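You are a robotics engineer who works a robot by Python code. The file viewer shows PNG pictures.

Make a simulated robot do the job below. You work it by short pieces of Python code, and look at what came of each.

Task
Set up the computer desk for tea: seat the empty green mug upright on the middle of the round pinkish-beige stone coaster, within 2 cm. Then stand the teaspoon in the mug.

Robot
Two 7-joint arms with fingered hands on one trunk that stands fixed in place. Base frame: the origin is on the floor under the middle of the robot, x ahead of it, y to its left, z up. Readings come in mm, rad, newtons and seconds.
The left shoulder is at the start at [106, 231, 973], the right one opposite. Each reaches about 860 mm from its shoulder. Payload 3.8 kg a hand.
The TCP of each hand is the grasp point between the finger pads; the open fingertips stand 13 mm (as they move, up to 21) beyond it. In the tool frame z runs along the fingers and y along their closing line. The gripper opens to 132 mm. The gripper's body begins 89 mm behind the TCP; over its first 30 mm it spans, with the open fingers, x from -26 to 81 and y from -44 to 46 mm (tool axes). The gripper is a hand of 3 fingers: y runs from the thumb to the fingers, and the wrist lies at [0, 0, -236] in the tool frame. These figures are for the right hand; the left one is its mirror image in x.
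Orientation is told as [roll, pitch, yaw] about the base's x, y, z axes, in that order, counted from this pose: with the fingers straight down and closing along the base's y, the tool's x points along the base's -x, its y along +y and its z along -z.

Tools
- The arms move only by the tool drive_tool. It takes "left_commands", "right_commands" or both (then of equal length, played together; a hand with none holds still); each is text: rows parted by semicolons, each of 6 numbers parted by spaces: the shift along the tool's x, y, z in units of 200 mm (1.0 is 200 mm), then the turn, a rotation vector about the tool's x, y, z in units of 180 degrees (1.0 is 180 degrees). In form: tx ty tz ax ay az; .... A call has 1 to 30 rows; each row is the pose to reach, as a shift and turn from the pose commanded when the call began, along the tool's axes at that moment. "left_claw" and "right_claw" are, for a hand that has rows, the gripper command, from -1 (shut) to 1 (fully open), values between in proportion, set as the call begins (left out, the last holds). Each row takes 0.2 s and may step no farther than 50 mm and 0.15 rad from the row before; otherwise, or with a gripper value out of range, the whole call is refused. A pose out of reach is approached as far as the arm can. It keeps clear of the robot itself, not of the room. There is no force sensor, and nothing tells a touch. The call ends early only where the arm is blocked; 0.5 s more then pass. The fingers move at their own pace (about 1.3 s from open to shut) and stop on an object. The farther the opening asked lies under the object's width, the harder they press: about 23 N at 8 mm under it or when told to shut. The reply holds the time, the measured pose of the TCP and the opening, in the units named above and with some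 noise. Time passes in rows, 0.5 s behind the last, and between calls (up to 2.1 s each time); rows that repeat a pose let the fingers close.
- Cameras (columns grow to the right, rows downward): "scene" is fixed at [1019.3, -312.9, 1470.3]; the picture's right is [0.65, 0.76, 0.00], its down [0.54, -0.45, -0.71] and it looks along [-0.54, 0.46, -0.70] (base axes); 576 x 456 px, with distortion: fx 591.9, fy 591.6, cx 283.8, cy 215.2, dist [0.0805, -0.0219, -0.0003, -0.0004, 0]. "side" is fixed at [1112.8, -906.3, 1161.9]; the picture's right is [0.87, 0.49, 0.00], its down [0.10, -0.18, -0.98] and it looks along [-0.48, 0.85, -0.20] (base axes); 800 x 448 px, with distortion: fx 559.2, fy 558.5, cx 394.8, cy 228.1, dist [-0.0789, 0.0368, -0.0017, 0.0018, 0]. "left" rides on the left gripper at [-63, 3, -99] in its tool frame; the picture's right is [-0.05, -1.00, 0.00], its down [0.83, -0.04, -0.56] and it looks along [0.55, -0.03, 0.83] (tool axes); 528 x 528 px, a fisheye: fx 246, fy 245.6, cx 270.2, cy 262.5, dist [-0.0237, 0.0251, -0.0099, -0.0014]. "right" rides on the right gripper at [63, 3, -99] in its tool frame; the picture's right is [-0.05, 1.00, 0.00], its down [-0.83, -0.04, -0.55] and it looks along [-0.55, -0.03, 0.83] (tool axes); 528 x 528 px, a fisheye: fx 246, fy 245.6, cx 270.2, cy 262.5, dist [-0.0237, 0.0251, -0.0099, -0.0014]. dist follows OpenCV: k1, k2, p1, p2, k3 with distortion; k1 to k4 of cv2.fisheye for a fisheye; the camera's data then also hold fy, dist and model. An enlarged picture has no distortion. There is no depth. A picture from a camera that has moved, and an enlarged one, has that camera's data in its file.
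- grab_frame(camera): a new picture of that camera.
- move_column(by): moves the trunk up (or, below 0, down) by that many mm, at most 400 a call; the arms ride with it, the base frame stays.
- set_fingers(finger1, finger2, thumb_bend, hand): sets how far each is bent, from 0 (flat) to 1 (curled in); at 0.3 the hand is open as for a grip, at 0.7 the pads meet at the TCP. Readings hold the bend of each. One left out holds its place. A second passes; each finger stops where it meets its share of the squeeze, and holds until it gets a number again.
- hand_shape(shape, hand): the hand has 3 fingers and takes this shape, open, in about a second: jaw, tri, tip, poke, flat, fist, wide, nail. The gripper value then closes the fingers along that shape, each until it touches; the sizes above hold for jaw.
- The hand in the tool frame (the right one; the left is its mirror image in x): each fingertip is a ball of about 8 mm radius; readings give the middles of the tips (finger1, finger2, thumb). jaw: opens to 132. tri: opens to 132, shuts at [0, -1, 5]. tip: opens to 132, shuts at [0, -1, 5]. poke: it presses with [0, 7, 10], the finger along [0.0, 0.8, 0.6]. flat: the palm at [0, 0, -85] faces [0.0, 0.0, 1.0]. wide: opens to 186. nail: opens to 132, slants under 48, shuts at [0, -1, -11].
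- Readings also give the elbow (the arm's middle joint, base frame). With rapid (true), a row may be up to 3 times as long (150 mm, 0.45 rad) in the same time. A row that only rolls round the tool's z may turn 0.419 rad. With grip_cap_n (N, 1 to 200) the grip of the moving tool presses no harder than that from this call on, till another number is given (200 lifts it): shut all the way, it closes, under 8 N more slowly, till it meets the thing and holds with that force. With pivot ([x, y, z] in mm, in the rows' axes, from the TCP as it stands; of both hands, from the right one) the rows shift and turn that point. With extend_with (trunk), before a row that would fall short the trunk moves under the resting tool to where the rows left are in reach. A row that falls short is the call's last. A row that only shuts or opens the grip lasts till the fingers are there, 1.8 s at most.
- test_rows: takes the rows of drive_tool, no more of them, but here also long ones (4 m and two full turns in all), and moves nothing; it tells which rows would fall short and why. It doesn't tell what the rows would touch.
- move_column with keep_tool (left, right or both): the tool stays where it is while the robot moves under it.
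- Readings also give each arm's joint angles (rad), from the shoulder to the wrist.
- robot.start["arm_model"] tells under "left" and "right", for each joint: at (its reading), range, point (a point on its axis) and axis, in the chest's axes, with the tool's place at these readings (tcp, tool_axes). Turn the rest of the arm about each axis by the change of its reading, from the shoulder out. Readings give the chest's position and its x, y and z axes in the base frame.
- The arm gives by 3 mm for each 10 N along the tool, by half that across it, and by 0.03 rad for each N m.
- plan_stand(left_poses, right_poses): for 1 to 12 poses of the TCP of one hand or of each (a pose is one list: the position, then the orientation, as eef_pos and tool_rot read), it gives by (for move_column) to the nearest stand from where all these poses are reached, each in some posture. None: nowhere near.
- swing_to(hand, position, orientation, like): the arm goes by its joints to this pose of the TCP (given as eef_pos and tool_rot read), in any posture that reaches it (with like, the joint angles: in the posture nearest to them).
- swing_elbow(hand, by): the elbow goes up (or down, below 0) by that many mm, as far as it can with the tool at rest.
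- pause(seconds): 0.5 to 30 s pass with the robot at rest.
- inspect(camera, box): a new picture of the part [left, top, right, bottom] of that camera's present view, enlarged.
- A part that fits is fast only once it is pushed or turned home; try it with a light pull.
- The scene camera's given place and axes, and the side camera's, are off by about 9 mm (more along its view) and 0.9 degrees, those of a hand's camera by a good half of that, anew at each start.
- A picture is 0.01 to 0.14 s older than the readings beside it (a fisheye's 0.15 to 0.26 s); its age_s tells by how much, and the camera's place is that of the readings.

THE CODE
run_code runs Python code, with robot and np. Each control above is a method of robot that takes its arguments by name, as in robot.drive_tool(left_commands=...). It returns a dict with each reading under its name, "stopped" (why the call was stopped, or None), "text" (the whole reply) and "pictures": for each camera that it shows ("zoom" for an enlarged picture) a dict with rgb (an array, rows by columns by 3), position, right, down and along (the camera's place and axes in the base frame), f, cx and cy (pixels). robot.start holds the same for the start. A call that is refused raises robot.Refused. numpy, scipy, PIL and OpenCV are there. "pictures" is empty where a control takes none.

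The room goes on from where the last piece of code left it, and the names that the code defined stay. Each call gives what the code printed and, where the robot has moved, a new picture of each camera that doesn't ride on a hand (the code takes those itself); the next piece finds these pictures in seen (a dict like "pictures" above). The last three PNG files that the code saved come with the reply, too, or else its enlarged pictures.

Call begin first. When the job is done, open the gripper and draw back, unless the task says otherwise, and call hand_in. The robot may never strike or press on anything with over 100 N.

Request:
begin()

```text
The code runs in /workdir/runs/start0.
time_s: 0.0
left_eef_pos: [470.2, 188.4, 1075.0]
left_tool_rot: [0.0, -0.001, 0.002]
left_width: 131.6
left_shape: jaw
left_bend: [0.3, 0.3, 0.3]
left_fingertips: [[-11.4, 73.7, 5.3], [12.0, 73.1, 4.6], [0.4, -75.7, 3.9]]
left_joint angles: [2.913, 1.211, -1.541, 1.471, -0.937, 2.011, -0.586]
left_elbow: [304.1, 394.4, 1171.1]
right_eef_pos: [559.8, -160.2, 1047.2]
right_tool_rot: [0.0, -0.002, 0.0]
right_width: 131.9
right_shape: jaw
right_bend: [0.3, 0.3, 0.3]
right_fingertips: [[12.5, 74.2, 4.4], [-12.4, 74.0, 4.7], [-0.3, -74.6, 3.7]]
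right_joint angles: [2.73, 1.002, -1.447, 1.145, 2.007, -2.011, -0.75]
right_elbow: [359.4, -334.3, 1144.9]
trunk travel left (down, up): [-250.0, 232.0]
chest position: [63.5, -0.1, 954.4]
chest axes: [[0.8159, 0.0003, -0.5782], [-0.0004, 1.0, 0.0], [0.5782, 0.0002, 0.8159]]
at 0 s; pictures: scene, side
```

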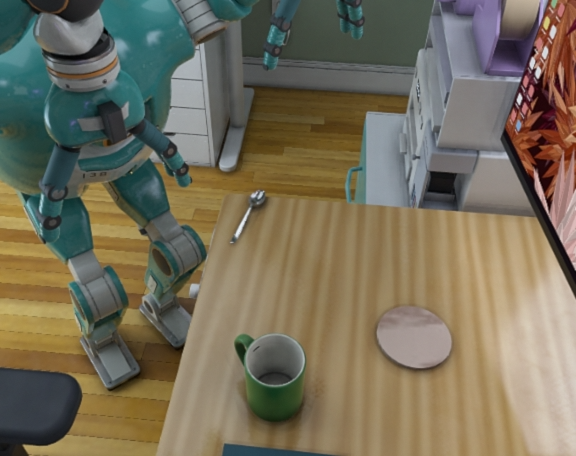

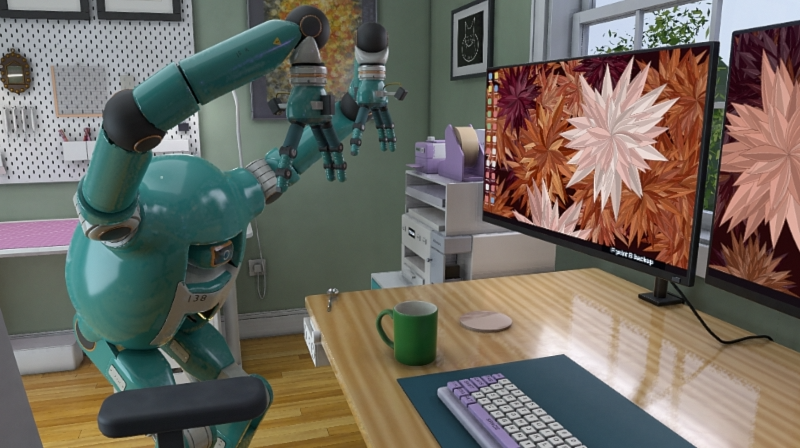

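```python
import numpy as np, cv2
from PIL import Image
print(robot.start.keys())
print(robot.start['arm_model'])
for k,v in robot.start['pictures'].items():
    print(k,{a:b for a,b in v.items() if a!='rgb'})
L=robot.grab_frame(camera='left'); R=robot.grab_frame(camera='right')
print(L['text'])
for k,v in list(L['pictures'].items())+list(R['pictures'].items()):
    print(k,{a:b for a,b in v.items() if a!='rgb'})
    Image.fromarray(v['rgb']).save(k+'.png')
```

```text
dict_keys(['stopped', 'text', 'time_s', 'left_eef_pos', 'left_tool_rot', 'left_width', 'left_shape', 'left_bend', 'left_fingertips', 'left_joint angles', 'left_elbow', 'right_eef_pos', 'right_tool_rot', 'right_width', 'right_shape', 'right_bend', 'right_fingertips', 'right_joint angles', 'right_elbow', 'trunk travel left (down, up)', 'chest position', 'chest axes', 'pictures', 'arm_model'])
{'left': {'at': [2.91243, 1.21143, -1.54078, 1.47131, -0.93742, 2.00992, -0.58626], 'range': [[-1.15192, 2.96706], [-0.40143, 2.56563], [-2.56563, 2.56563], [0.03491, 2.51327], [-2.86234, 2.86234], [-2.00713, 2.00713], [-3.00197, 3.00197]], 'point': [[20.0, 173.9, 0.0], [24.6, 231.0, 38.5], [38.1, 287.0, 116.2], [74.0, 393.5, 314.1], [93.2, 341.2, 396.8], [126.2, 188.9, 525.9], [158.1, 188.9, 481.0]], 'axis': [[0.0, -0.9553, -0.2955], [-0.9738, -0.0671, 0.2171], [-0.1392, -0.5788, -0.8035], [0.9788, 0.0427, -0.2003], [-0.1634, 0.7528, -0.6376], [0.6789, 0.5547, 0.481], [-0.5784, 0.0007, 0.8157]], 'slides': [False, False, False, False, False, False, False], 'tcp': [262.9, 188.7, 333.1], 'tool_axes': [[-0.8157, -0.0018, -0.5784], [-0.0011, 1.0, -0.0016], [0.5784, -0.0007, -0.8157]]}, 'right': {'at': [2.72917, 1.00112, -1.4467, 1.14563, 2.00626, -2.0101, -0.75032], 'range': [[-1.15192, 2.96706], [-0.40143, 2.56563], [-2.56563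, 2.56563], [0.03491, 2.51327], [-2.86234, 2.86234], [-2.00713, 2.00713], [-3.00197, 3.00197]], 'point': [[20.0, -173.9, 0.0], [28.2, -231.4, 37.3], [57.8, -271.0, 120.5], [131.1, -336.4, 325.8], [162.1, -295.5, 411.3], [214.0, -161.5, 553.7], [245.9, -161.5, 508.9]], 'axis': [[0.0, -0.9553, 0.2955], [0.9162, -0.1184, -0.3829], [0.3062, -0.4094, 0.8594], [-0.9411, 0.0055, 0.338], [0.2567, 0.6622, 0.704], [0.5964, -0.6817, 0.4238], [0.5792, 0.0, -0.8152]], 'slides': [False, False, False, False, False, False, False], 'tcp': [350.9, -161.5, 361.1], 'tool_axes': [[-0.8152, -0.0002, -0.5792], [-0.0002, 1.0, -0.0002], [0.5792, 0.0, -0.8152]]}}
scene {'position': array([1019.3, -312.9, 1470.3]), 'right': array([0.6467, 0.7627, 0.    ]), 'down': array([ 0.5364, -0.4548, -0.711 ]), 'along': array([-0.5423,  0.4598, -0.7032]), 'f': 591.9, 'cx': 283.8, 'cy': 215.2, 'fy': 591.6, 'dist': array([ 0.0805, -0.0219, -0.0003, -0.0004,  0.    ]), 'model': 'radial', 'age_s': 0.12}
right {'position': array([ 495.5, -157.4, 1147.1]), 'right': array([5.100e-02, 9.987e-01, 6.000e-04]), 'down': array([ 0.8307, -0.0427,  0.5551]), 'along': array([ 0.5544, -0.0278, -0.8318]), 'f': 246.0, 'cx': 270.2, 'cy': 262.5, 'fy': 245.6, 'dist': array([-0.0237,  0.0251, -0.0099, -0.0014]), 'model': 'fisheye', 'age_s': 0.223}
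left {'position': array([ 532.3,  192.2, 1174.8]), 'right': array([ 5.260e-02, -9.986e-01, -6.000e-04]), 'down': array([-0.8311, -0.0441,  0.5545]), 'along': array([-0.5537, -0.0286, -0.8322]), 'f': 246.0, 'cx': 270.2, 'cy': 262.5, 'fy': 245.6, 'dist': array([-0.0237,  0.0251, -0.0099, -0.0014]), 'model': 'fisheye', 'age_s': 0.24}
side {'position': array([1112.8, -906.3, 1161.9]), 'right': array([0.872 , 0.4895, 0.    ]), 'down': array([ 0.0986, -0.1756, -0.9795]), 'along': array([-0.4795,  0.8541, -0.2014]), 'f': 559.2, 'cx': 394.8, 'cy': 228.1, 'fy': 558.5, 'dist': array([-0.0789,  0.0368, -0.0017,  0.0018,  0.    ]), 'model': 'radial', 'age_s': 0.084}
taken
left {'position': array([ 532.3,  192.2, 1174.8]), 'right': array([ 5.260e-02, -9.986e-01, -6.000e-04]), 'down': array([-0.8311, -0.0441,  0.5545]), 'along': array([-0.5537, -0.0286, -0.8322]), 'f': 246.0, 'cx': 270.2, 'cy': 262.5, 'fy': 245.6, 'dist': array([-0.0237,  0.0251, -0.0099, -0.0014]), 'model': 'fisheye', 'age_s': 0.24}
right {'position': array([ 495.5, -157.4, 1147.1]), 'right': array([5.100e-02, 9.987e-01, 6.000e-04]), 'down': array([ 0.8307, -0.0427,  0.5551]), 'along': array([ 0.5544, -0.0278, -0.8318]), 'f': 246.0, 'cx': 270.2, 'cy': 262.5, 'fy': 245.6, 'dist': array([-0.0237,  0.0251, -0.0099, -0.0014]), 'model': 'fisheye', 'age_s': 0.223}
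at 0 s; pictures: left.png, right.png
```

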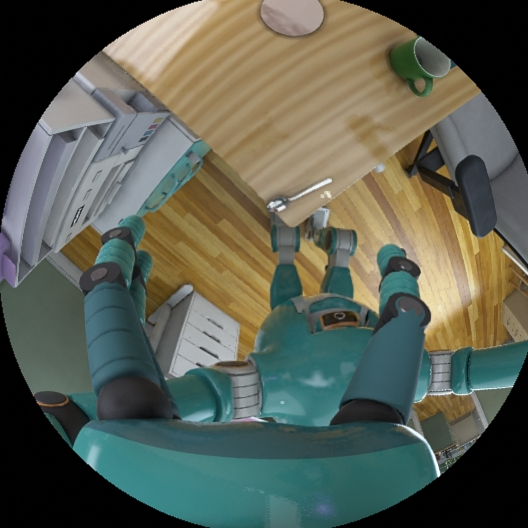

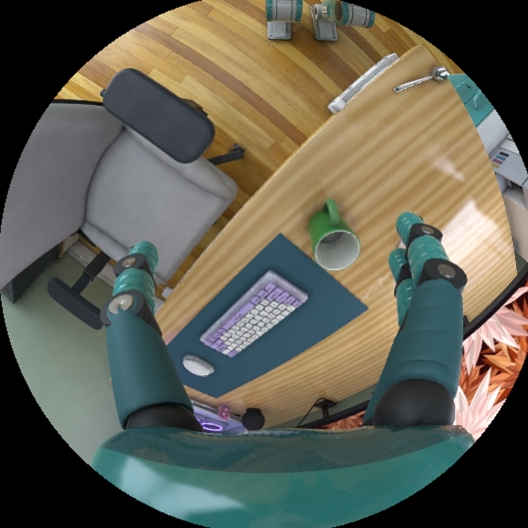

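```python
from scipy.spatial.transform import Rotation as Rot
def ray(p,u,v):
    K=np.array([[p['f'],0,p['cx']],[0,p.get('fy',p['f']),p['cy']],[0,0,1.]])
    pt=np.array([[[u,v]]],float)
    m=p.get('model')
    if m=='fisheye': n=cv2.fisheye.undistortPoints(pt,K,np.array(p['dist'],float))[0,0]
    elif m=='radial': n=cv2.undistortPoints(pt,K,np.array(p['dist'],float))[0,0]
    else: n=np.array([(u-p['cx'])/p['f'],(v-p['cy'])/p.get('fy',p['f'])])
    d=n[0]*np.array(p['right'])+n[1]*np.array(p['down'])+np.array(p['along'])
    return np.array(p['position'],float),d/np.linalg.norm(d)
def proj(p,X):
    X=np.atleast_2d(np.array(X,float))-np.array(p['position'])
    c=np.stack([X@p['right'],X@p['down'],X@p['along']],1)
    K=np.array([[p['f'],0,p['cx']],[0,p.get('fy',p['f']),p['cy']],[0,0,1.]])
    m=p.get('model')
    if m=='fisheye':
        r=np.hypot(c[:,0],c[:,1]); th=np.arctan2(r,c[:,2]); k=p['dist']
        td=th*(1+k[0]*th**2+k[1]*th**4+k[2]*th**6+k[3]*th**8)
        s=td/np.maximum(r,1e-9)
        return np.stack([K[0,0]*c[:,0]*s+K[0,2],K[1,1]*c[:,1]*s+K[1,2]],1)
    d=np.array(p['dist'],float) if m=='radial' else np.zeros(5)
    return cv2.projectPoints(c,np.zeros(3),np.zeros(3),K,d)[0][:,0]
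def onz(p,u,v,z):
    o,d=ray(p,u,v); return o+d*(z-o[2])/d[2]
def tri(obs):
    A=np.zeros((3,3));b=np.zeros(3);rs=[]
    for p,u,v in obs:
        o,d=ray(p,u,v);M=np.eye(3)-np.outer(d,d);A+=M;b+=M@o;rs.append((o,M))
    X=np.linalg.solve(A,b)
    return X,[round(float(np.linalg.norm(M@(X-o))),1) for o,M in rs]
def zoom(cam,box,name=None):
    r=robot.inspect(camera=cam,box=list(map(int,box))); p=r['pictures']['zoom']
    if name: Image.fromarray(p['rgb']).save(name+'.png')
    return p
np.set_printoptions(precision=3,suppress=True)
S0=robot.start['pictures']
z1=zoom('scene',[205,170,295,260],'a'); z2=zoom('scene',[215,315,335,435],'b'); z3=zoom('side',[290,270,530,380],'c')
print({a:b for a,b in z1.items() if a!='rgb'},z1['rgb'].shape,z2['rgb'].shape,z3['rgb'].shape)
print('coaster',tri([(S0['scene'],414,336),(S0['side'],486,320),(S0['left'],293,12)]))
print('mug rim',tri([(S0['scene'],275,360),(S0['side'],416,308),(S0['right'],337,250)]))
print('spoon bowl',tri([(S0['scene'],258,198),(S0['side'],333,292),(S0['right'],440,74),(S0['left'],276,204)]))
print('spoon end',tri([(S0['scene'],232,242),(S0['side'],329,310),(S0['right'],395,89),(S0['left'],331,180)]))
```

```text
{'position': array([1019.3, -312.9, 1470.3]), 'right': array([0.647, 0.763, 0.   ]), 'down': array([ 0.536, -0.455, -0.711]), 'along': array([-0.542,  0.46 , -0.703]), 'f': 2987.7, 'cx': 458.1, 'cy': 228.1, 'age_s': 0.12} (454, 576, 3) (454, 576, 3) (448, 800, 3)
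coaster (array([748.22 , 160.995, 727.893]), [14.5, 14.3, 4.1])
mug rim (array([694.744, -62.891, 819.798]), [11.0, 11.4, 1.7])
spoon bowl (array([365.135, 165.819, 725.521]), [12.3, 25.5, 7.5, 8.0])
spoon end (array([421.738,  64.614, 722.07 ]), [11.1, 21.9, 5.3, 7.2])
at 0 s; pictures: a.png, b.png, c.png
```

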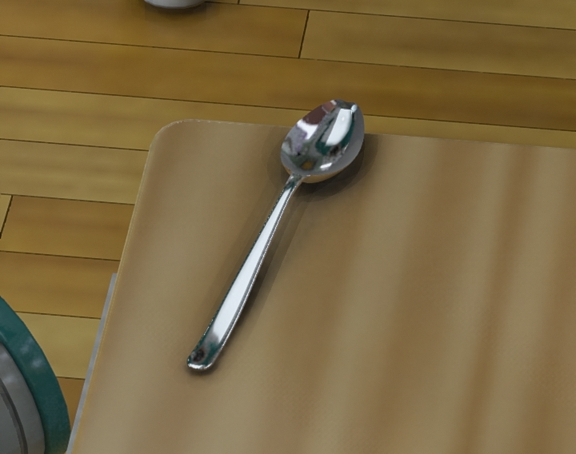

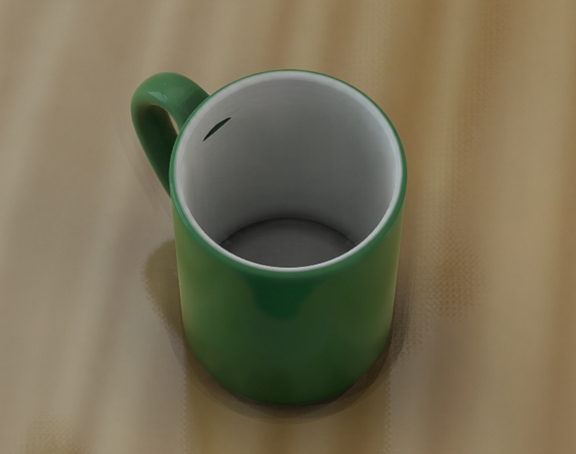

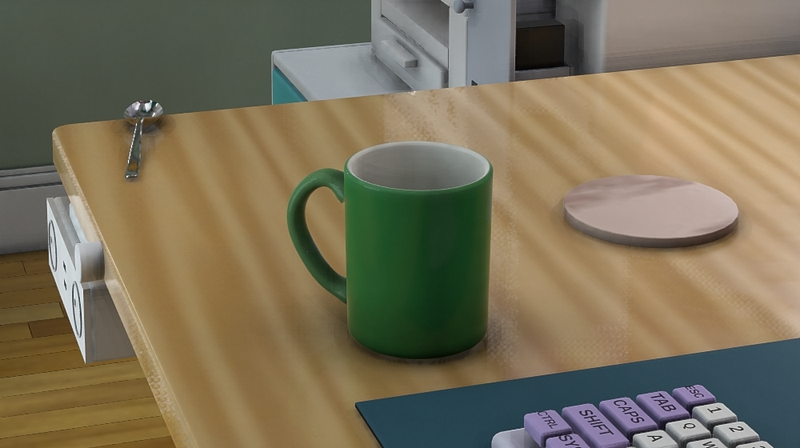

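```python
R0=np.diag([-1.,1,-1])
def rpy2R(r): return Rot.from_euler('xyz',r).as_matrix()@R0
def R2rpy(R): return Rot.from_matrix(R@R0.T).as_euler('xyz')
def Rd(r,p,y): return rpy2R(np.radians([r,p,y]))
state={'last':robot.start}
def meas(h,r=None):
    r=r or state['last']; return np.array(r[h+'_eef_pos'],float),rpy2R(r[h+'_tool_rot'])
cmd={h:meas(h) for h in ('left','right')}
def mkrows(h,wps,step=35,astep=0.12,hold=0):
    p0,Ra=cmd[h]; rows=[]; pc,Rc=p0,Ra
    for p,R in wps:
        p=np.array(p,float); R=Rc if R is None else R
        rv=Rot.from_matrix(Rc.T@R).as_rotvec()
        n=max(1,int(np.ceil(max(np.linalg.norm(p-pc)/step,np.linalg.norm(rv)/astep))))
        for i in range(1,n+1):
            pi=pc+(p-pc)*i/n; Ri=Rc@Rot.from_rotvec(rv*i/n).as_matrix()
            rows.append((pi,Ri))
        pc,Rc=p,R
    rows+= [rows[-1]]*hold
    return rows
def fmt(h,rows):
    p0,Ra=cmd[h]
    return '; '.join(' '.join('%.5f'%x for x in np.r_[Ra.T@(p-p0)/200,Rot.from_matrix(Ra.T@R).as_rotvec()/np.pi]) for p,R in rows)
def show(h,r=None):
    r=r or state['last']
    print(h,'pos',r[h+'_eef_pos'],'rpy',np.degrees(r[h+'_tool_rot']).round(1),'w',r[h+'_width'],'q',r[h+'_joint angles'],'elbow',r[h+'_elbow'],'stopped',r['stopped'])
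def go(h,wps,claw=None,step=35,astep=0.12,hold=0,**kw):
    rows=mkrows(h,wps,step,astep,hold)
    for i in range(0,len(rows),30):
        ch=rows[i:i+30]; a={h+'_commands':fmt(h,ch)}
        if claw is not None: a[h+'_claw']=claw
        r=robot.drive_tool(**a,**kw); state['last']=r
        pm,Rm=meas(h)
        if r['stopped'] or np.linalg.norm(pm-ch[-1][0])>8:
            print('!!',r['text']); cmd[h]=(pm,Rm); break
        cmd[h]=ch[-1]
    show(h); return r
def test(h,wps):
    p0,Ra=cmd[h]
    rows=mkrows(h,wps,step=120,astep=0.5)
    print(robot.test_rows(**{h+'_commands':fmt(h,rows)})['text'])
def grab(cam,name=None):
    p=robot.grab_frame(camera=cam)['pictures'][cam]
    if name: Image.fromarray(p['rgb']).save(name+'.png')
    return p
def pose(p,r,pp,y): return list(map(float,p))+list(map(float,np.radians([r,pp,y])))
for nm,ps in dict(top=[pose([695,-63,790],0,0,0),pose([748,161,800],0,0,0)],t30=[pose([695,-63,790],0,-30,0),pose([748,161,800],0,-30,0)],t45=[pose([695,-63,790],0,-45,-10),pose([748,161,800],0,-45,-10)],spoon=[pose([410,85,725],0,0,-60)],sp2=[pose([748,161,860],0,-65,0),pose([748,161,960],0,-80,0)]).items():
    print(nm,robot.plan_stand(left_poses=ps)['text'])
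print('mon BL',tri([(S0['scene'],503,136),(S0['side'],483,220)]))
print('desk corner',tri([(S0['scene'],226,194),(S0['side'],306,296),(S0['left'],293,226),(S0['right'],422,44)]))
print('pad corner',tri([(S0['scene'],224,444),(S0['side'],397,379),(S0['right'],280,233)]))
```

```text
top by: None
t30 by: 0.0
t45 by: 0.0
spoon by: 0.0
sp2 by: 0.0
mon BL (array([636.893, 449.785, 887.692]), [21.4, 21.4])
desk corner (array([311.415, 129.314, 717.153]), [12.7, 26.2, 9.4, 4.4])
pad corner (array([ 705.436, -153.009,  727.067]), [7.0, 10.1, 4.7])
at 0 s; pictures: scene, side
```

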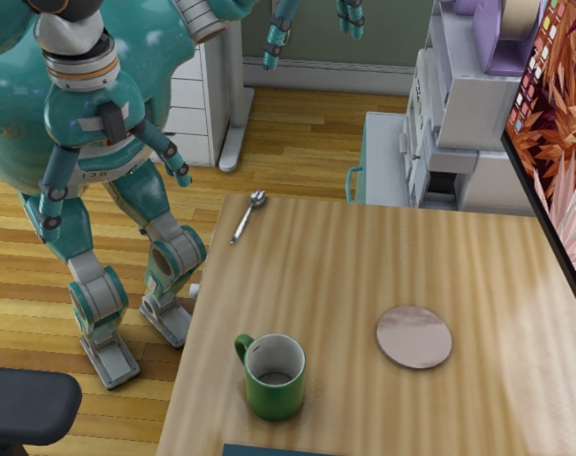

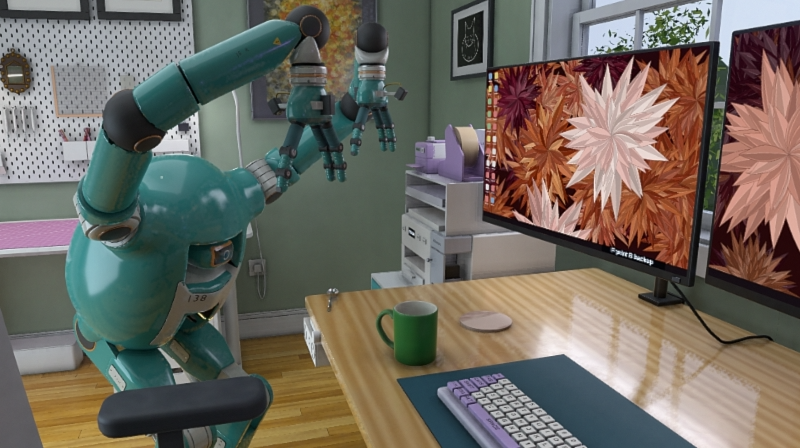

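```python
test('right',[([500,-380,1030],Rd(0,-10,0))])
go('right',[([500,-380,1030],Rd(0,-10,0))])
test('left',[([700,130,960],Rd(0,-40,-10))])
go('left',[([700,130,960],Rd(0,-40,-10))],hold=2)
V={}
V['v1']=grab('left','v1')
```

```text
every row is in reach
right fingertips at the last pose, as now bent (base frame): [[488.0, -307.0, 1023.0], [512.0, -307.0, 1027.0], [500.0, -456.0, 1026.0]]
right pos [498.2, -381.5, 1029.5] rpy [ 0.1 -9.9  0.1] w 131.9 q [2.655, 1.655, -1.346, 1.578, 1.864, -1.998, -1.011] elbow [242.9, -500.5, 1092.1] stopped None
every row is in reach
left fingertips at the last pose, as now bent (base frame): [[726.0, 201.0, 964.0], [707.0, 204.0, 948.0], [690.0, 56.0, 957.0]]
left pos [700.3, 128.9, 962.0] rpy [ -0.1 -39.8  -9.8] w 131.6 q [2.531, 1.138, -1.51, 1.566, -1.688, 1.22, -0.702] elbow [364.3, 386.0, 1095.4] stopped None
at 4 s; pictures: scene, side, v1.png
```

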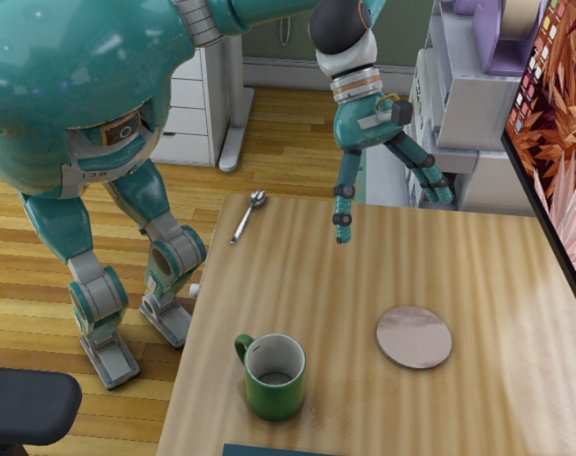

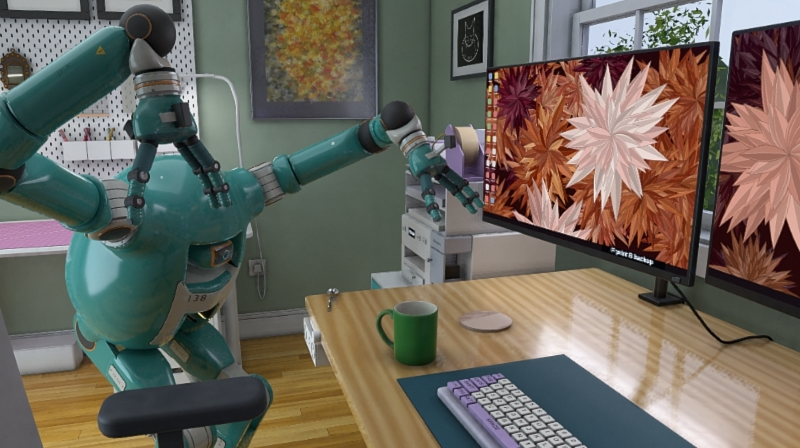

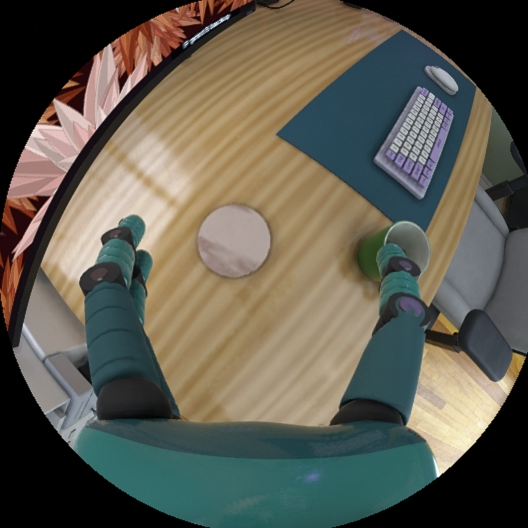

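```python
def zoomat(cam,X,half,name=None):
    p=grab(cam); u,v=proj(p,X)[0]
    H,W=p['rgb'].shape[:2]
    return zoom(cam,[max(0,u-half),max(0,v-half),min(W,u+half),min(H,v+half)],name)
C=np.array([748,161,730.]); M=np.array([695,-63,820.])
Z={}
Z['c1']=zoomat('left',C,60,'a')
go('left',[([690,-10,940],Rd(0,-45,-15))],hold=2)
V['v2']=grab('left','v2')
Z['c2']=zoomat('left',C,60)
Z['m2']=zoomat('left',M,90,'b')
print(Z['c1']['rgb'].shape,{a:b for a,b in Z['m2'].items() if a!='rgb'})
```

```text
left pos [688.0, -8.6, 939.9] rpy [ -0.2 -45.  -14.6] w 131.6 q [2.555, 0.867, -1.555, 1.559, -1.838, 1.143, -0.459] elbow [398.8, 303.1, 1096.6] stopped None
(528, 528, 3) {'position': array([ 664.4,    0.4, 1054.5]), 'right': array([-0.219, -0.975,  0.038]), 'down': array([-0.959,  0.207, -0.194]), 'along': array([ 0.182, -0.079, -0.98 ]), 'f': 606.4, 'cx': 122.4, 'cy': 255.7, 'age_s': 0.231}
at 6 s; pictures: scene, side, a.png, v2.png, b.png
```

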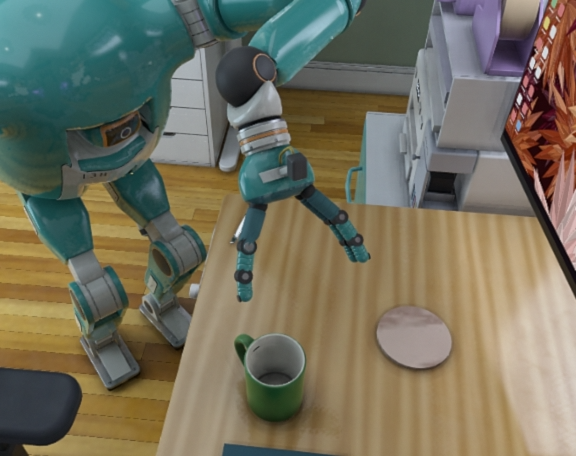

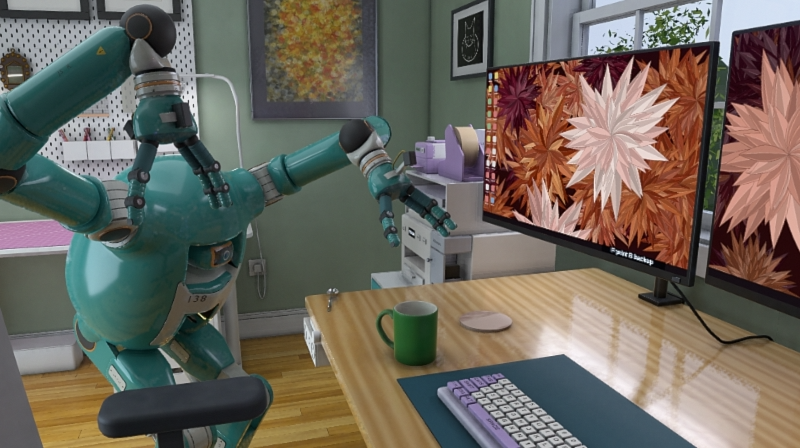

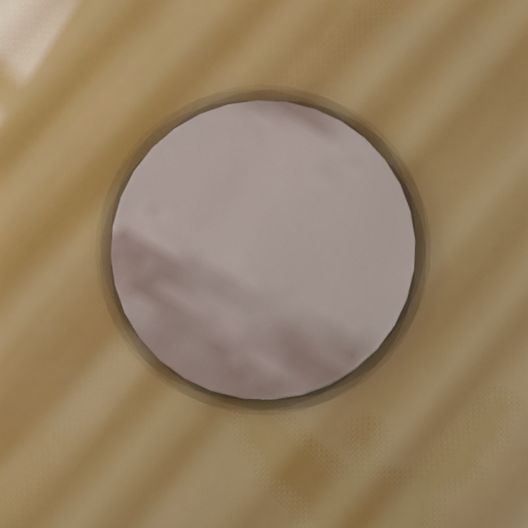

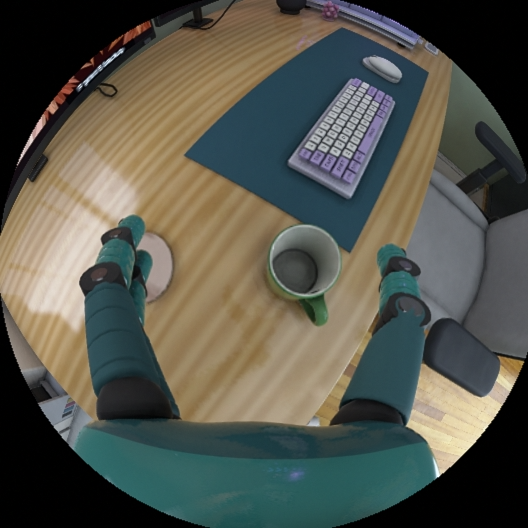

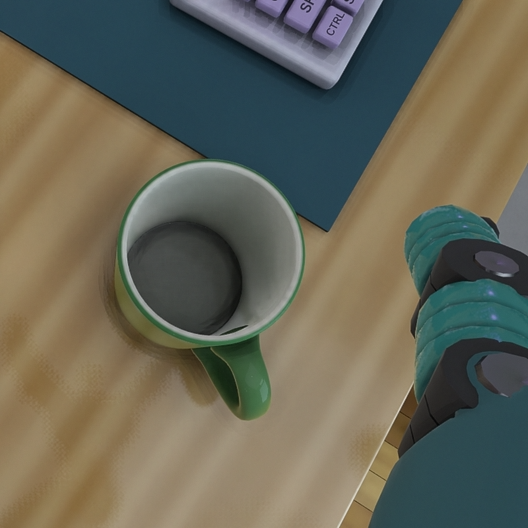

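```python
go('left',[([620,60,880],Rd(0,-60,0))],hold=2)
V['v3']=grab('left','v3')
Z['c3']=zoomat('left',C,60,'a')
Z['m3']=zoomat('left',M,70,'b')
```

```text
left pos [620.6, 62.5, 879.6] rpy [ -0.1 -60.    0. ] w 131.6 q [2.482, 1.005, -1.674, 2.136, -2.381, 1.44, 0.258] elbow [393.0, 349.2, 1076.7] stopped None
at 7 s; pictures: scene, side, v3.png, a.png, b.png
```

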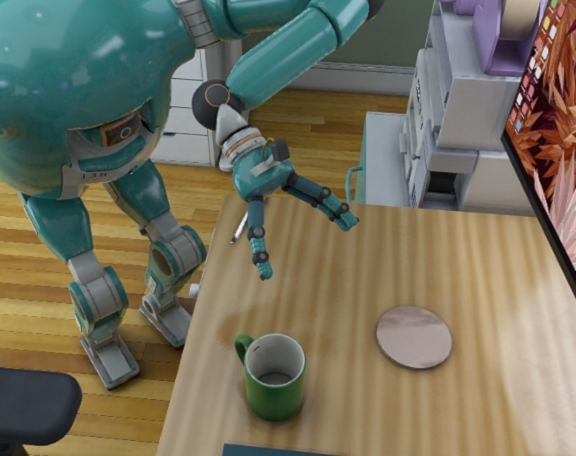

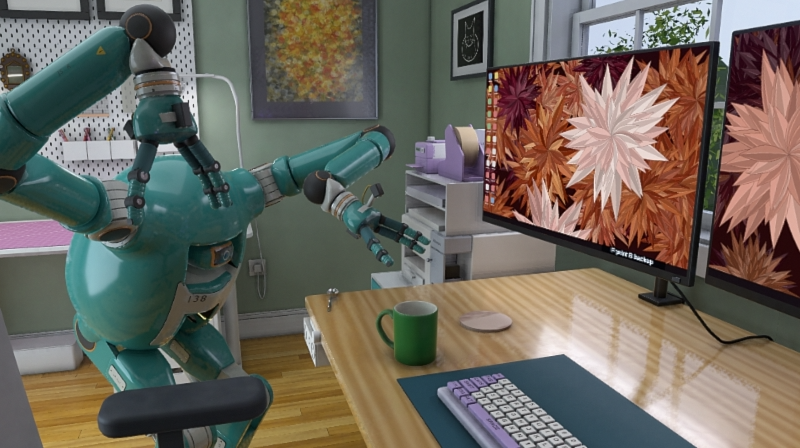

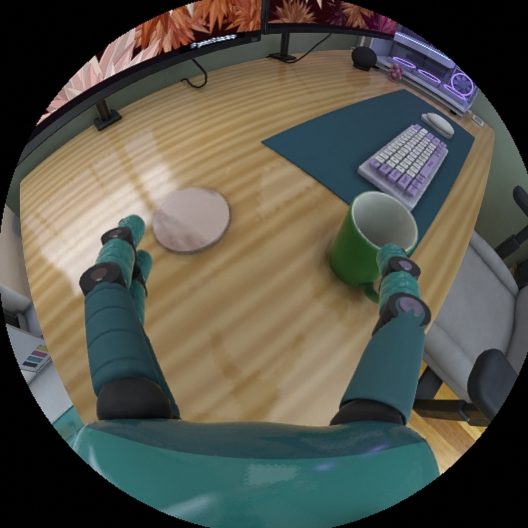

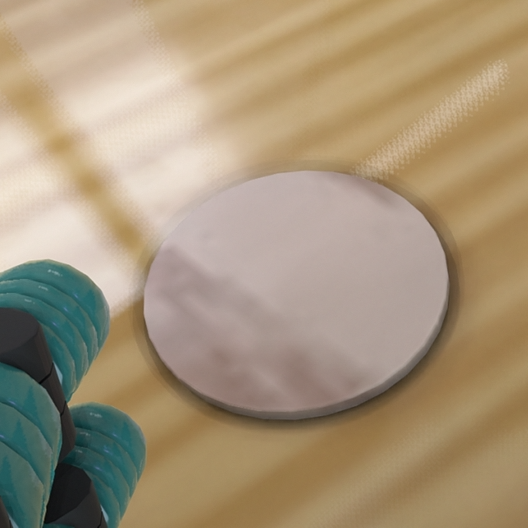

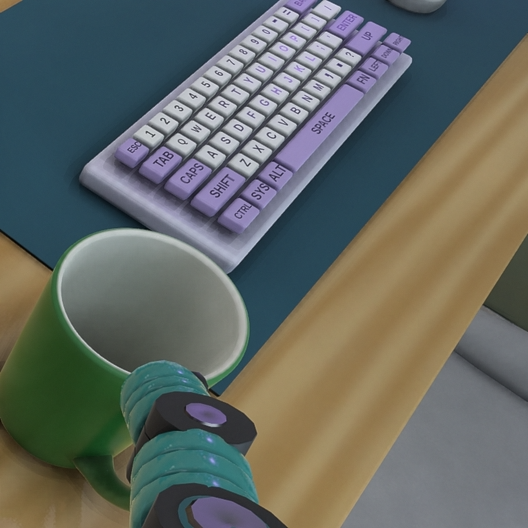

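```python
from scipy.optimize import least_squares
def fitcirc(obs,x0):
    def f(x):
        out=[]
        for p,pts in obs:
            for u,v in pts:
                X=onz(p,u,v,x[2]); out.append(np.hypot(*(X[:2]-x[:2]))-x[3])
        return out
    s=least_squares(f,x0); return s.x,np.abs(s.fun).max()
cobs=[(Z['c1'],[(111,250),(415,250),(263,100),(263,399),(156,144),(370,355)]),(Z['c3'],[(144,297),(448,275),(310,170),(280,412)])]
mobs=[(Z['m2'],[(117,250),(305,255),(208,159),(210,346)]),(Z['m3'],[(53,280),(125,228),(250,325),(100,366)])]
print(fitcirc(cobs,[748,161,730,50])); print(fitcirc(mobs,[695,-63,820,38]))
print('pad far corner',tri([(V['v1'],276,134),(V['v2'],184,155),(V['v3'],261,142)]))
print('pad near corner',tri([(Z['m2'],328,232),(S0['right'],280,233)]))
print('handle',tri([(Z['m2'],252,419),(S0['left'],422,96)]), onz(Z['m2'],252,419,795))
print('rim from scene',fitcirc([(z2,[(170,175),(407,165),(288,69),(290,277)]),(z3,[(344,165),(493,167),(420,141),(420,194)])],[695,-63,820,38]))
print('bottom',onz(z3,420,359,722),onz(z2,290,405,722))
```

```text
(array([760.764, 167.556, 720.778,  54.946]), np.float64(0.6833979441026656))
(array([705.248, -56.771, 805.772,  39.934]), np.float64(0.6361516335129451))
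pad far corner (array([946.186,  77.87 , 712.55 ]), [1.6, 0.1, 1.7])
pad near corner (array([ 716.232, -148.917,  711.871]), [0.1, 0.1])
handle (array([626.84 , -67.701, 762.996]), [3.2, 3.2]) [633.154 -58.306 795.   ]
rim from scene (array([695.727, -66.886, 824.063,  40.419]), np.float64(11.482553251555572))
bottom [695.416 -85.847 722.   ] [731.091 -82.883 722.   ]
at 7 s; pictures: none, as the robot has not moved
```

```python
C=np.array([761,168,721.]); M=np.array([705,-57,806.])
test('left',[([690,-10,900],Rd(0,-45,-55))])
go('left',[([640,40,920],Rd(0,-50,-30)),([690,-10,900],Rd(0,-45,-55))],hold=2)
V['v4']=grab('left','v4')
Z['m4']=zoomat('left',M,80,'a')
test('left',[([720,110,900],Rd(0,-50,25))])
go('left',[([720,110,900],Rd(0,-50,25))],hold=2)
V['v5']=grab('left')
Z['c5']=zoomat('left',C,70,'b')
```

```text
every row is in reach
left fingertips at the last pose, as now bent (base frame): [[758.0, 23.0, 905.0], [748.0, 37.0, 888.0], [631.0, -55.0, 897.0]]
left pos [690.8, -9.1, 899.6] rpy [ -0.3 -44.9 -54.8] w 131.6 q [2.365, 0.998, -1.503, 1.436, -1.272, 0.801, -1.593] elbow [397.9, 350.1, 1053.2] stopped None
every row is in reach
left fingertips at the last pose, as now bent (base frame): [[700.0, 182.0, 906.0], [686.0, 176.0, 888.0], [755.0, 43.0, 898.0]]
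left pos [720.4, 109.1, 899.8] rpy [ -0.1 -49.8  25. ] w 131.6 q [2.608, 0.803, -1.833, 1.487, -1.958, 1.395, 0.143] elbow [399.8, 281.2, 1103.3] stopped None
at 12 s; pictures: scene, side, v4.png, a.png, b.png
```

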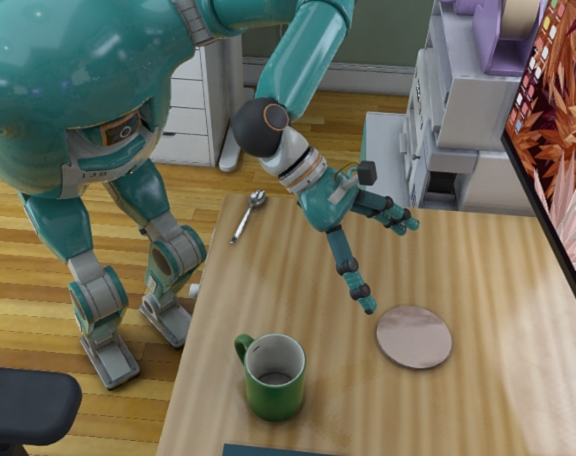

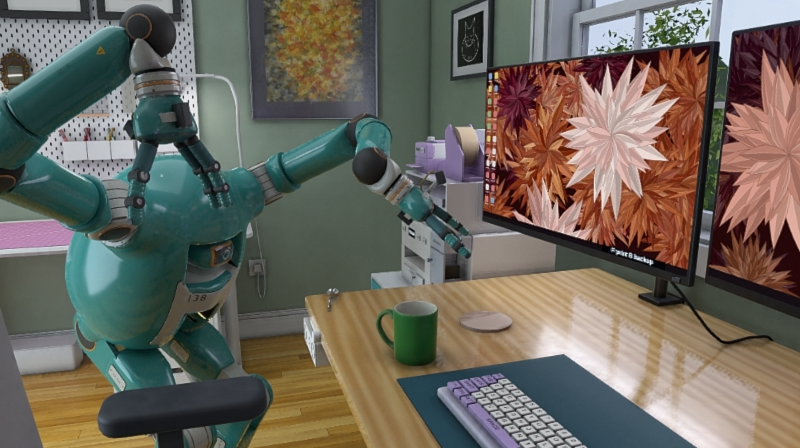

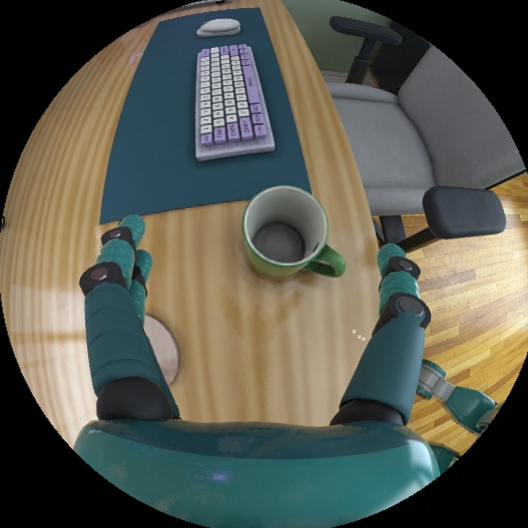

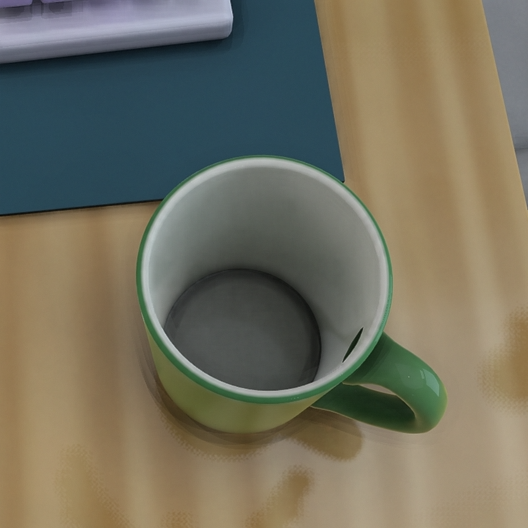

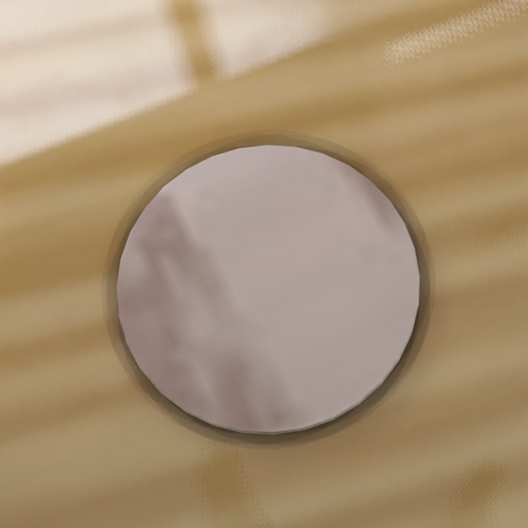

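```python
def corr(p,e):
    A=np.stack([p['right'],p['down'],p['along']],1)
    B=A@Rot.from_rotvec(np.radians(e[3:6])).as_matrix()
    q=dict(p); q['position']=np.array(p['position'])+A@e[:3]; q['right'],q['down'],q['along']=B.T
    return q
cobs.append((Z['c5'],[(117,287),(420,287),(272,145),(268,431)]))
mobs.append((Z['m4'],[(136,278),(393,275),(262,155),(265,404)]))
pobs=[[(V['v1'],276,134),(V['v2'],184,155),(V['v3'],261,142),(V['v4'],100,224)],[(Z['m2'],328,232),(Z['m4'],344,181)]]
def f(x):
    e=x[:6]; out=list(e[:3]/4)+list(e[3:]/0.4)
    for obs,c in ((cobs,x[6:10]),(mobs,x[10:14])):
        for p,pts in obs:
            q=corr(p,e)
            for u,v in pts:
                X=onz(q,u,v,c[2]); out.append((np.hypot(*(X[:2]-c[:2]))-c[3])/1.0)
    for i,obs in enumerate(pobs):
        X=x[14+3*i:17+3*i]
        for p,u,v in obs:
            o,d=ray(corr(p,e),u,v); out+=list(np.cross(d,X-o)/1.5)
    return out
s=least_squares(f,np.r_[np.zeros(6),761,168,721,55,705,-57,806,40,946,78,712,716,-149,712])
print(s.x, np.abs(s.fun).max(), np.sqrt(np.diag(np.linalg.inv(s.jac.T@s.jac))))
E=s.x[:6]
go('left',[([680,0,920],Rd(0,-40,-10))],claw=0.21,hold=3)
print(state['last']['text'])
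zoom('side',[320,110,520,260],'a'); zoom('scene',[180,80,420,320],'b');
```

```text
[   2.718    4.403   -0.447   -0.369    0.316   -0.111  753.968  163.407
  718.382   54.857  698.056  -59.209  806.503   39.671  940.215   73.496
  708.732  707.9   -150.456  714.92 ] 1.100800087593103 [ 1.73   1.76   2.755  0.273  0.269  0.298  1.009  1.131  2.256  0.456
  1.089  1.073  2.581  0.408  3.318  1.855  3.942  2.923 10.317 20.89 ]
left pos [680.6, -0.1, 921.0] rpy [ -0.5 -40.2  -9.8] w 81.3 q [2.62, 0.843, -1.674, 1.538, -1.73, 1.147, -0.4] elbow [393.7, 292.0, 1113.5] stopped None
time_s: 14.1
left_eef_pos: [680.6, -0.1, 921.0]
left_tool_rot: [-0.008, -0.702, -0.171]
left_width: 81.3
left_shape: jaw
left_bend: [0.46, 0.46, 0.45]
left_fingertips: [[-11.9, 48.4, 6.1], [12.0, 48.3, 6.3], [0.0, -48.8, 5.3]]
left_joint angles: [2.62, 0.843, -1.674, 1.538, -1.73, 1.147, -0.4]
left_elbow: [393.7, 292.0, 1113.5]
right_eef_pos: [498.1, -381.5, 1028.3]
right_tool_rot: [-0.001, -0.173, 0.002]
right_width: 131.9
right_shape: jaw
right_bend: [0.3, 0.3, 0.3]
right_fingertips: [[12.5, 74.2, 4.4], [-12.4, 74.0, 4.7], [-0.3, -74.6, 3.7]]
right_joint angles: [2.714, 1.653, -1.412, 1.574, 1.873, -1.99, -1.012]
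right_elbow: [242.3, -497.9, 1090.7]
left joints allow a turn about the tool's z of: [2.618, -3.491]
trunk travel left (down, up): [-250.0, 232.0]
chest position: [64.2, -0.1, 955.5]
chest axes: [[0.8157, 0.0, -0.5785], [0.0, 1.0, 0.0001], [0.5785, -0.0001, 0.8157]]
at 14 s; pictures: scene, side, a.png, b.png
```

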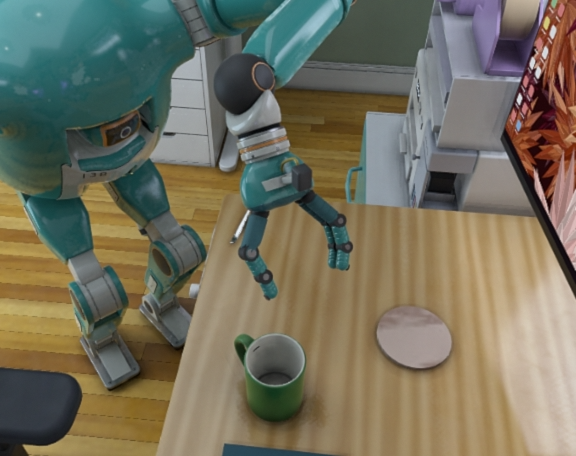

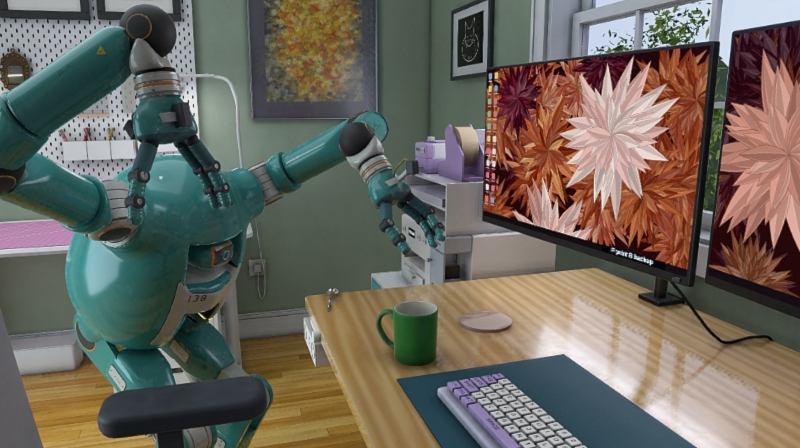

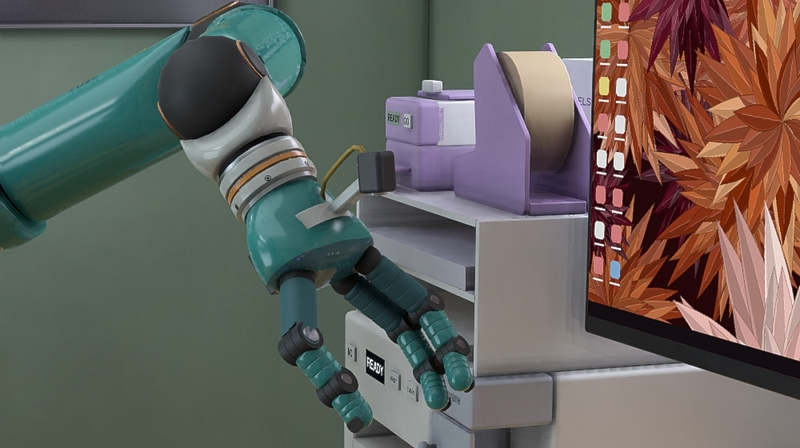

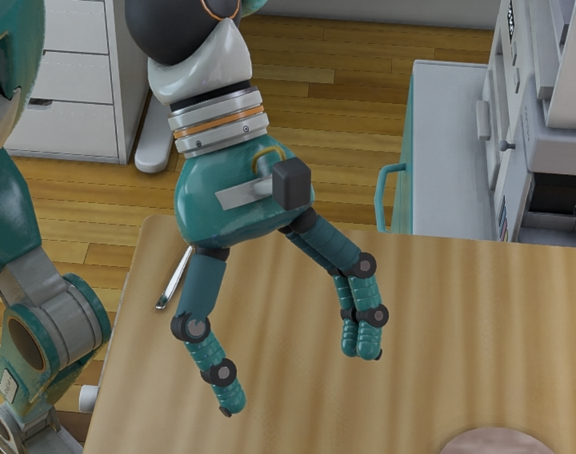

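```python
C=s.x[6:9].copy(); M=s.x[10:13].copy()
Rg=Rd(0,-40,-10)
G=np.array([M[0],M[1],776.])-6*Rg[:,2]
pre=G-80*Rg[:,2]
test('left',[(pre,Rg),(G,Rg),(G+[0,0,50],Rg),(G+[C[0]-M[0],C[1]-M[1],50],Rg),(G+[C[0]-M[0],C[1]-M[1],8],Rg)])
go('left',[(cmd['left'][0],Rg)],claw=1,hold=3)
go('left',[(pre,Rg)],step=25,hold=2)
p=grab('left'); q=corr(p,E)
def overlay(p,pts,name,scale=1,col=(255,0,0)):
    im=cv2.resize(p['rgb'],None,fx=scale,fy=scale,interpolation=cv2.INTER_CUBIC).copy()
    for u,v in proj(p,pts): cv2.circle(im,(int(round((u+.5)*scale-.5)),int(round((v+.5)*scale-.5))),1,col,-1)
    Image.fromarray(im).save(name+'.png')
def circ(c,r,n=36): return [np.array(c)+r*np.array([np.cos(a),np.sin(a),0]) for a in np.linspace(0,2*np.pi,n,endpoint=False)]
overlay(q,circ(M,39.7)+circ([M[0],M[1],710],39),'a',2)
```

```text
every row is in reach
left fingertips at the last pose, as now bent (base frame): [[772.0, 209.0, 792.0], [754.0, 212.0, 776.0], [745.0, 116.0, 785.0]]
left pos [680.7, 0.1, 920.9] rpy [ -0.5 -40.2  -9.8] w 131.7 q [2.62, 0.843, -1.674, 1.538, -1.73, 1.147, -0.4] elbow [393.7, 292.0, 1113.5] stopped None
left pos [644.9, -49.4, 843.4] rpy [ -0.1 -39.9 -10. ] w 131.7 q [2.566, 0.716, -1.733, 1.646, -1.876, 1.124, -0.124] elbow [407.0, 254.3, 1090.4] stopped None
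at 17 s; pictures: scene, side, a.png
```

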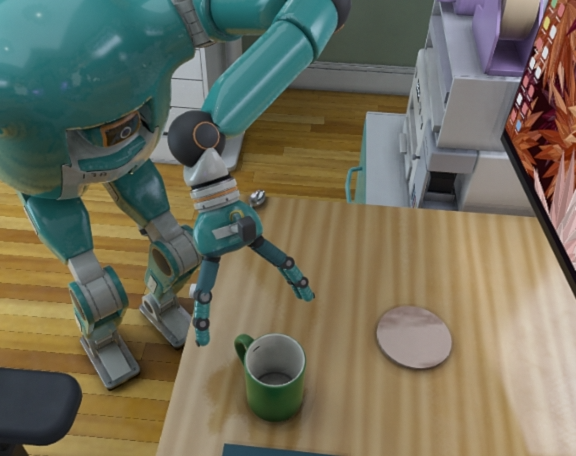

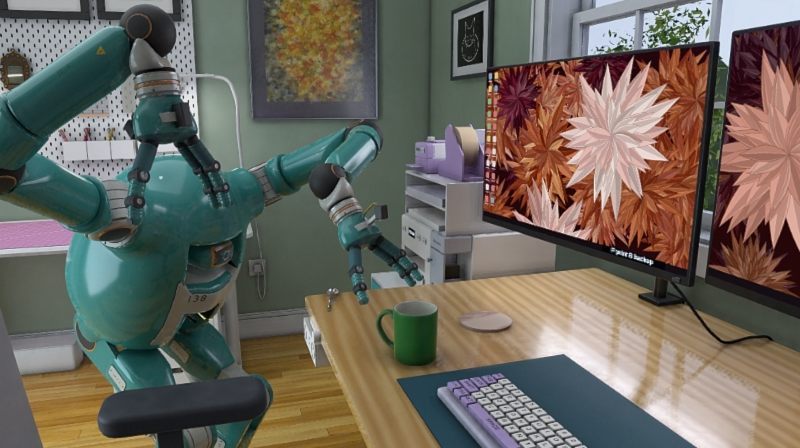

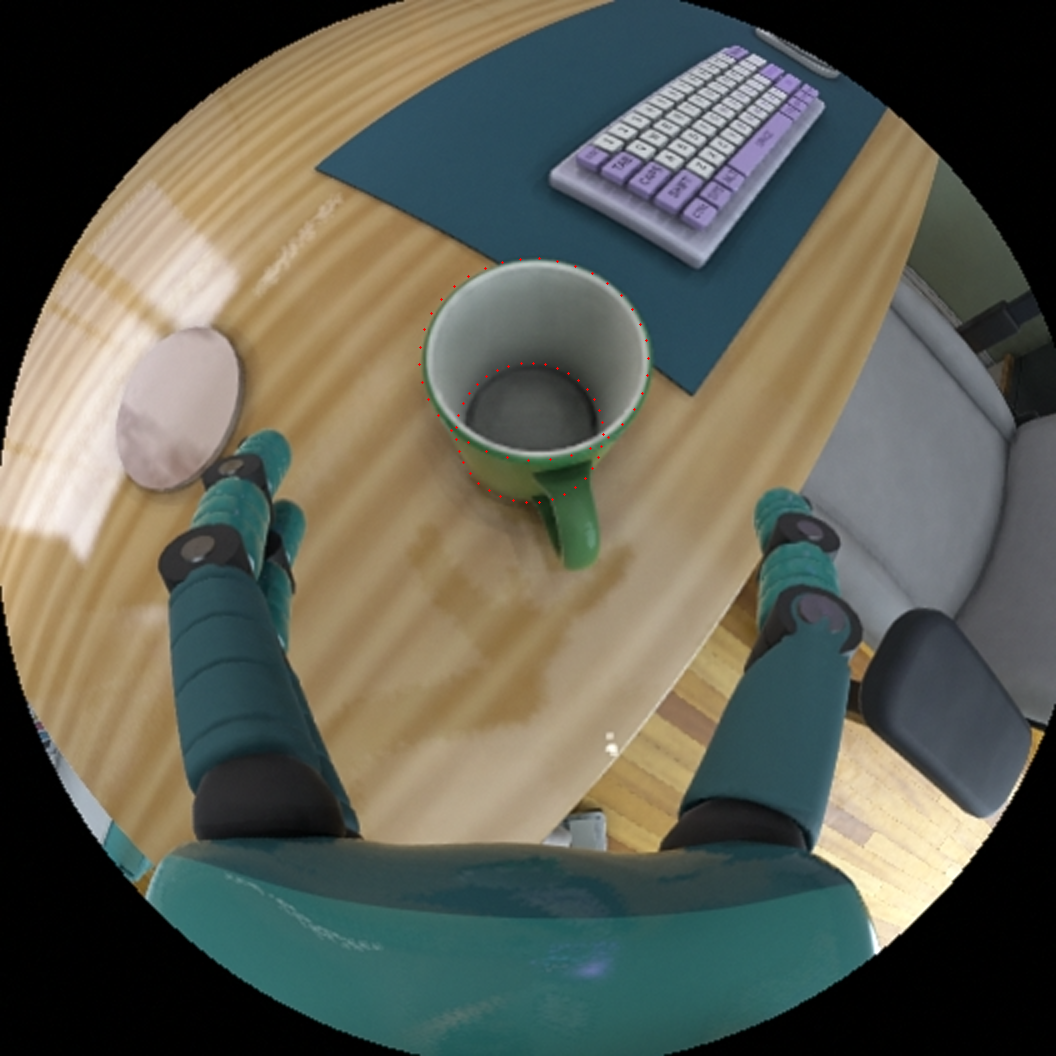

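```python
G=G+[-0.5,-0.8,0]
go('left',[(G,Rg)],step=15,hold=2)
p=grab('left'); q=corr(p,E)
pm,Rm=meas('left')
tips=[pm+Rm@np.array(t) for t in state['last']['left_fingertips']]
print(tips)
overlay(q,circ(M,39.7)+circ([M[0],M[1],710],39)+tips,'a',2)
zoom('side',[320,240,500,380],'b');
```

```text
left pos [693.0, -60.3, 778.6] rpy [ -0.1 -39.7 -10. ] w 131.7 q [2.438, 0.6, -1.782, 1.415, -1.934, 1.002, -0.19] elbow [423.4, 225.2, 1045.1] stopped None
[array([718.201,  10.59 , 782.362]), array([699.969,  13.814, 767.248]), array([ 681.804, -134.284,  776.209])]
at 19 s; pictures: scene, side, a.png, b.png
```

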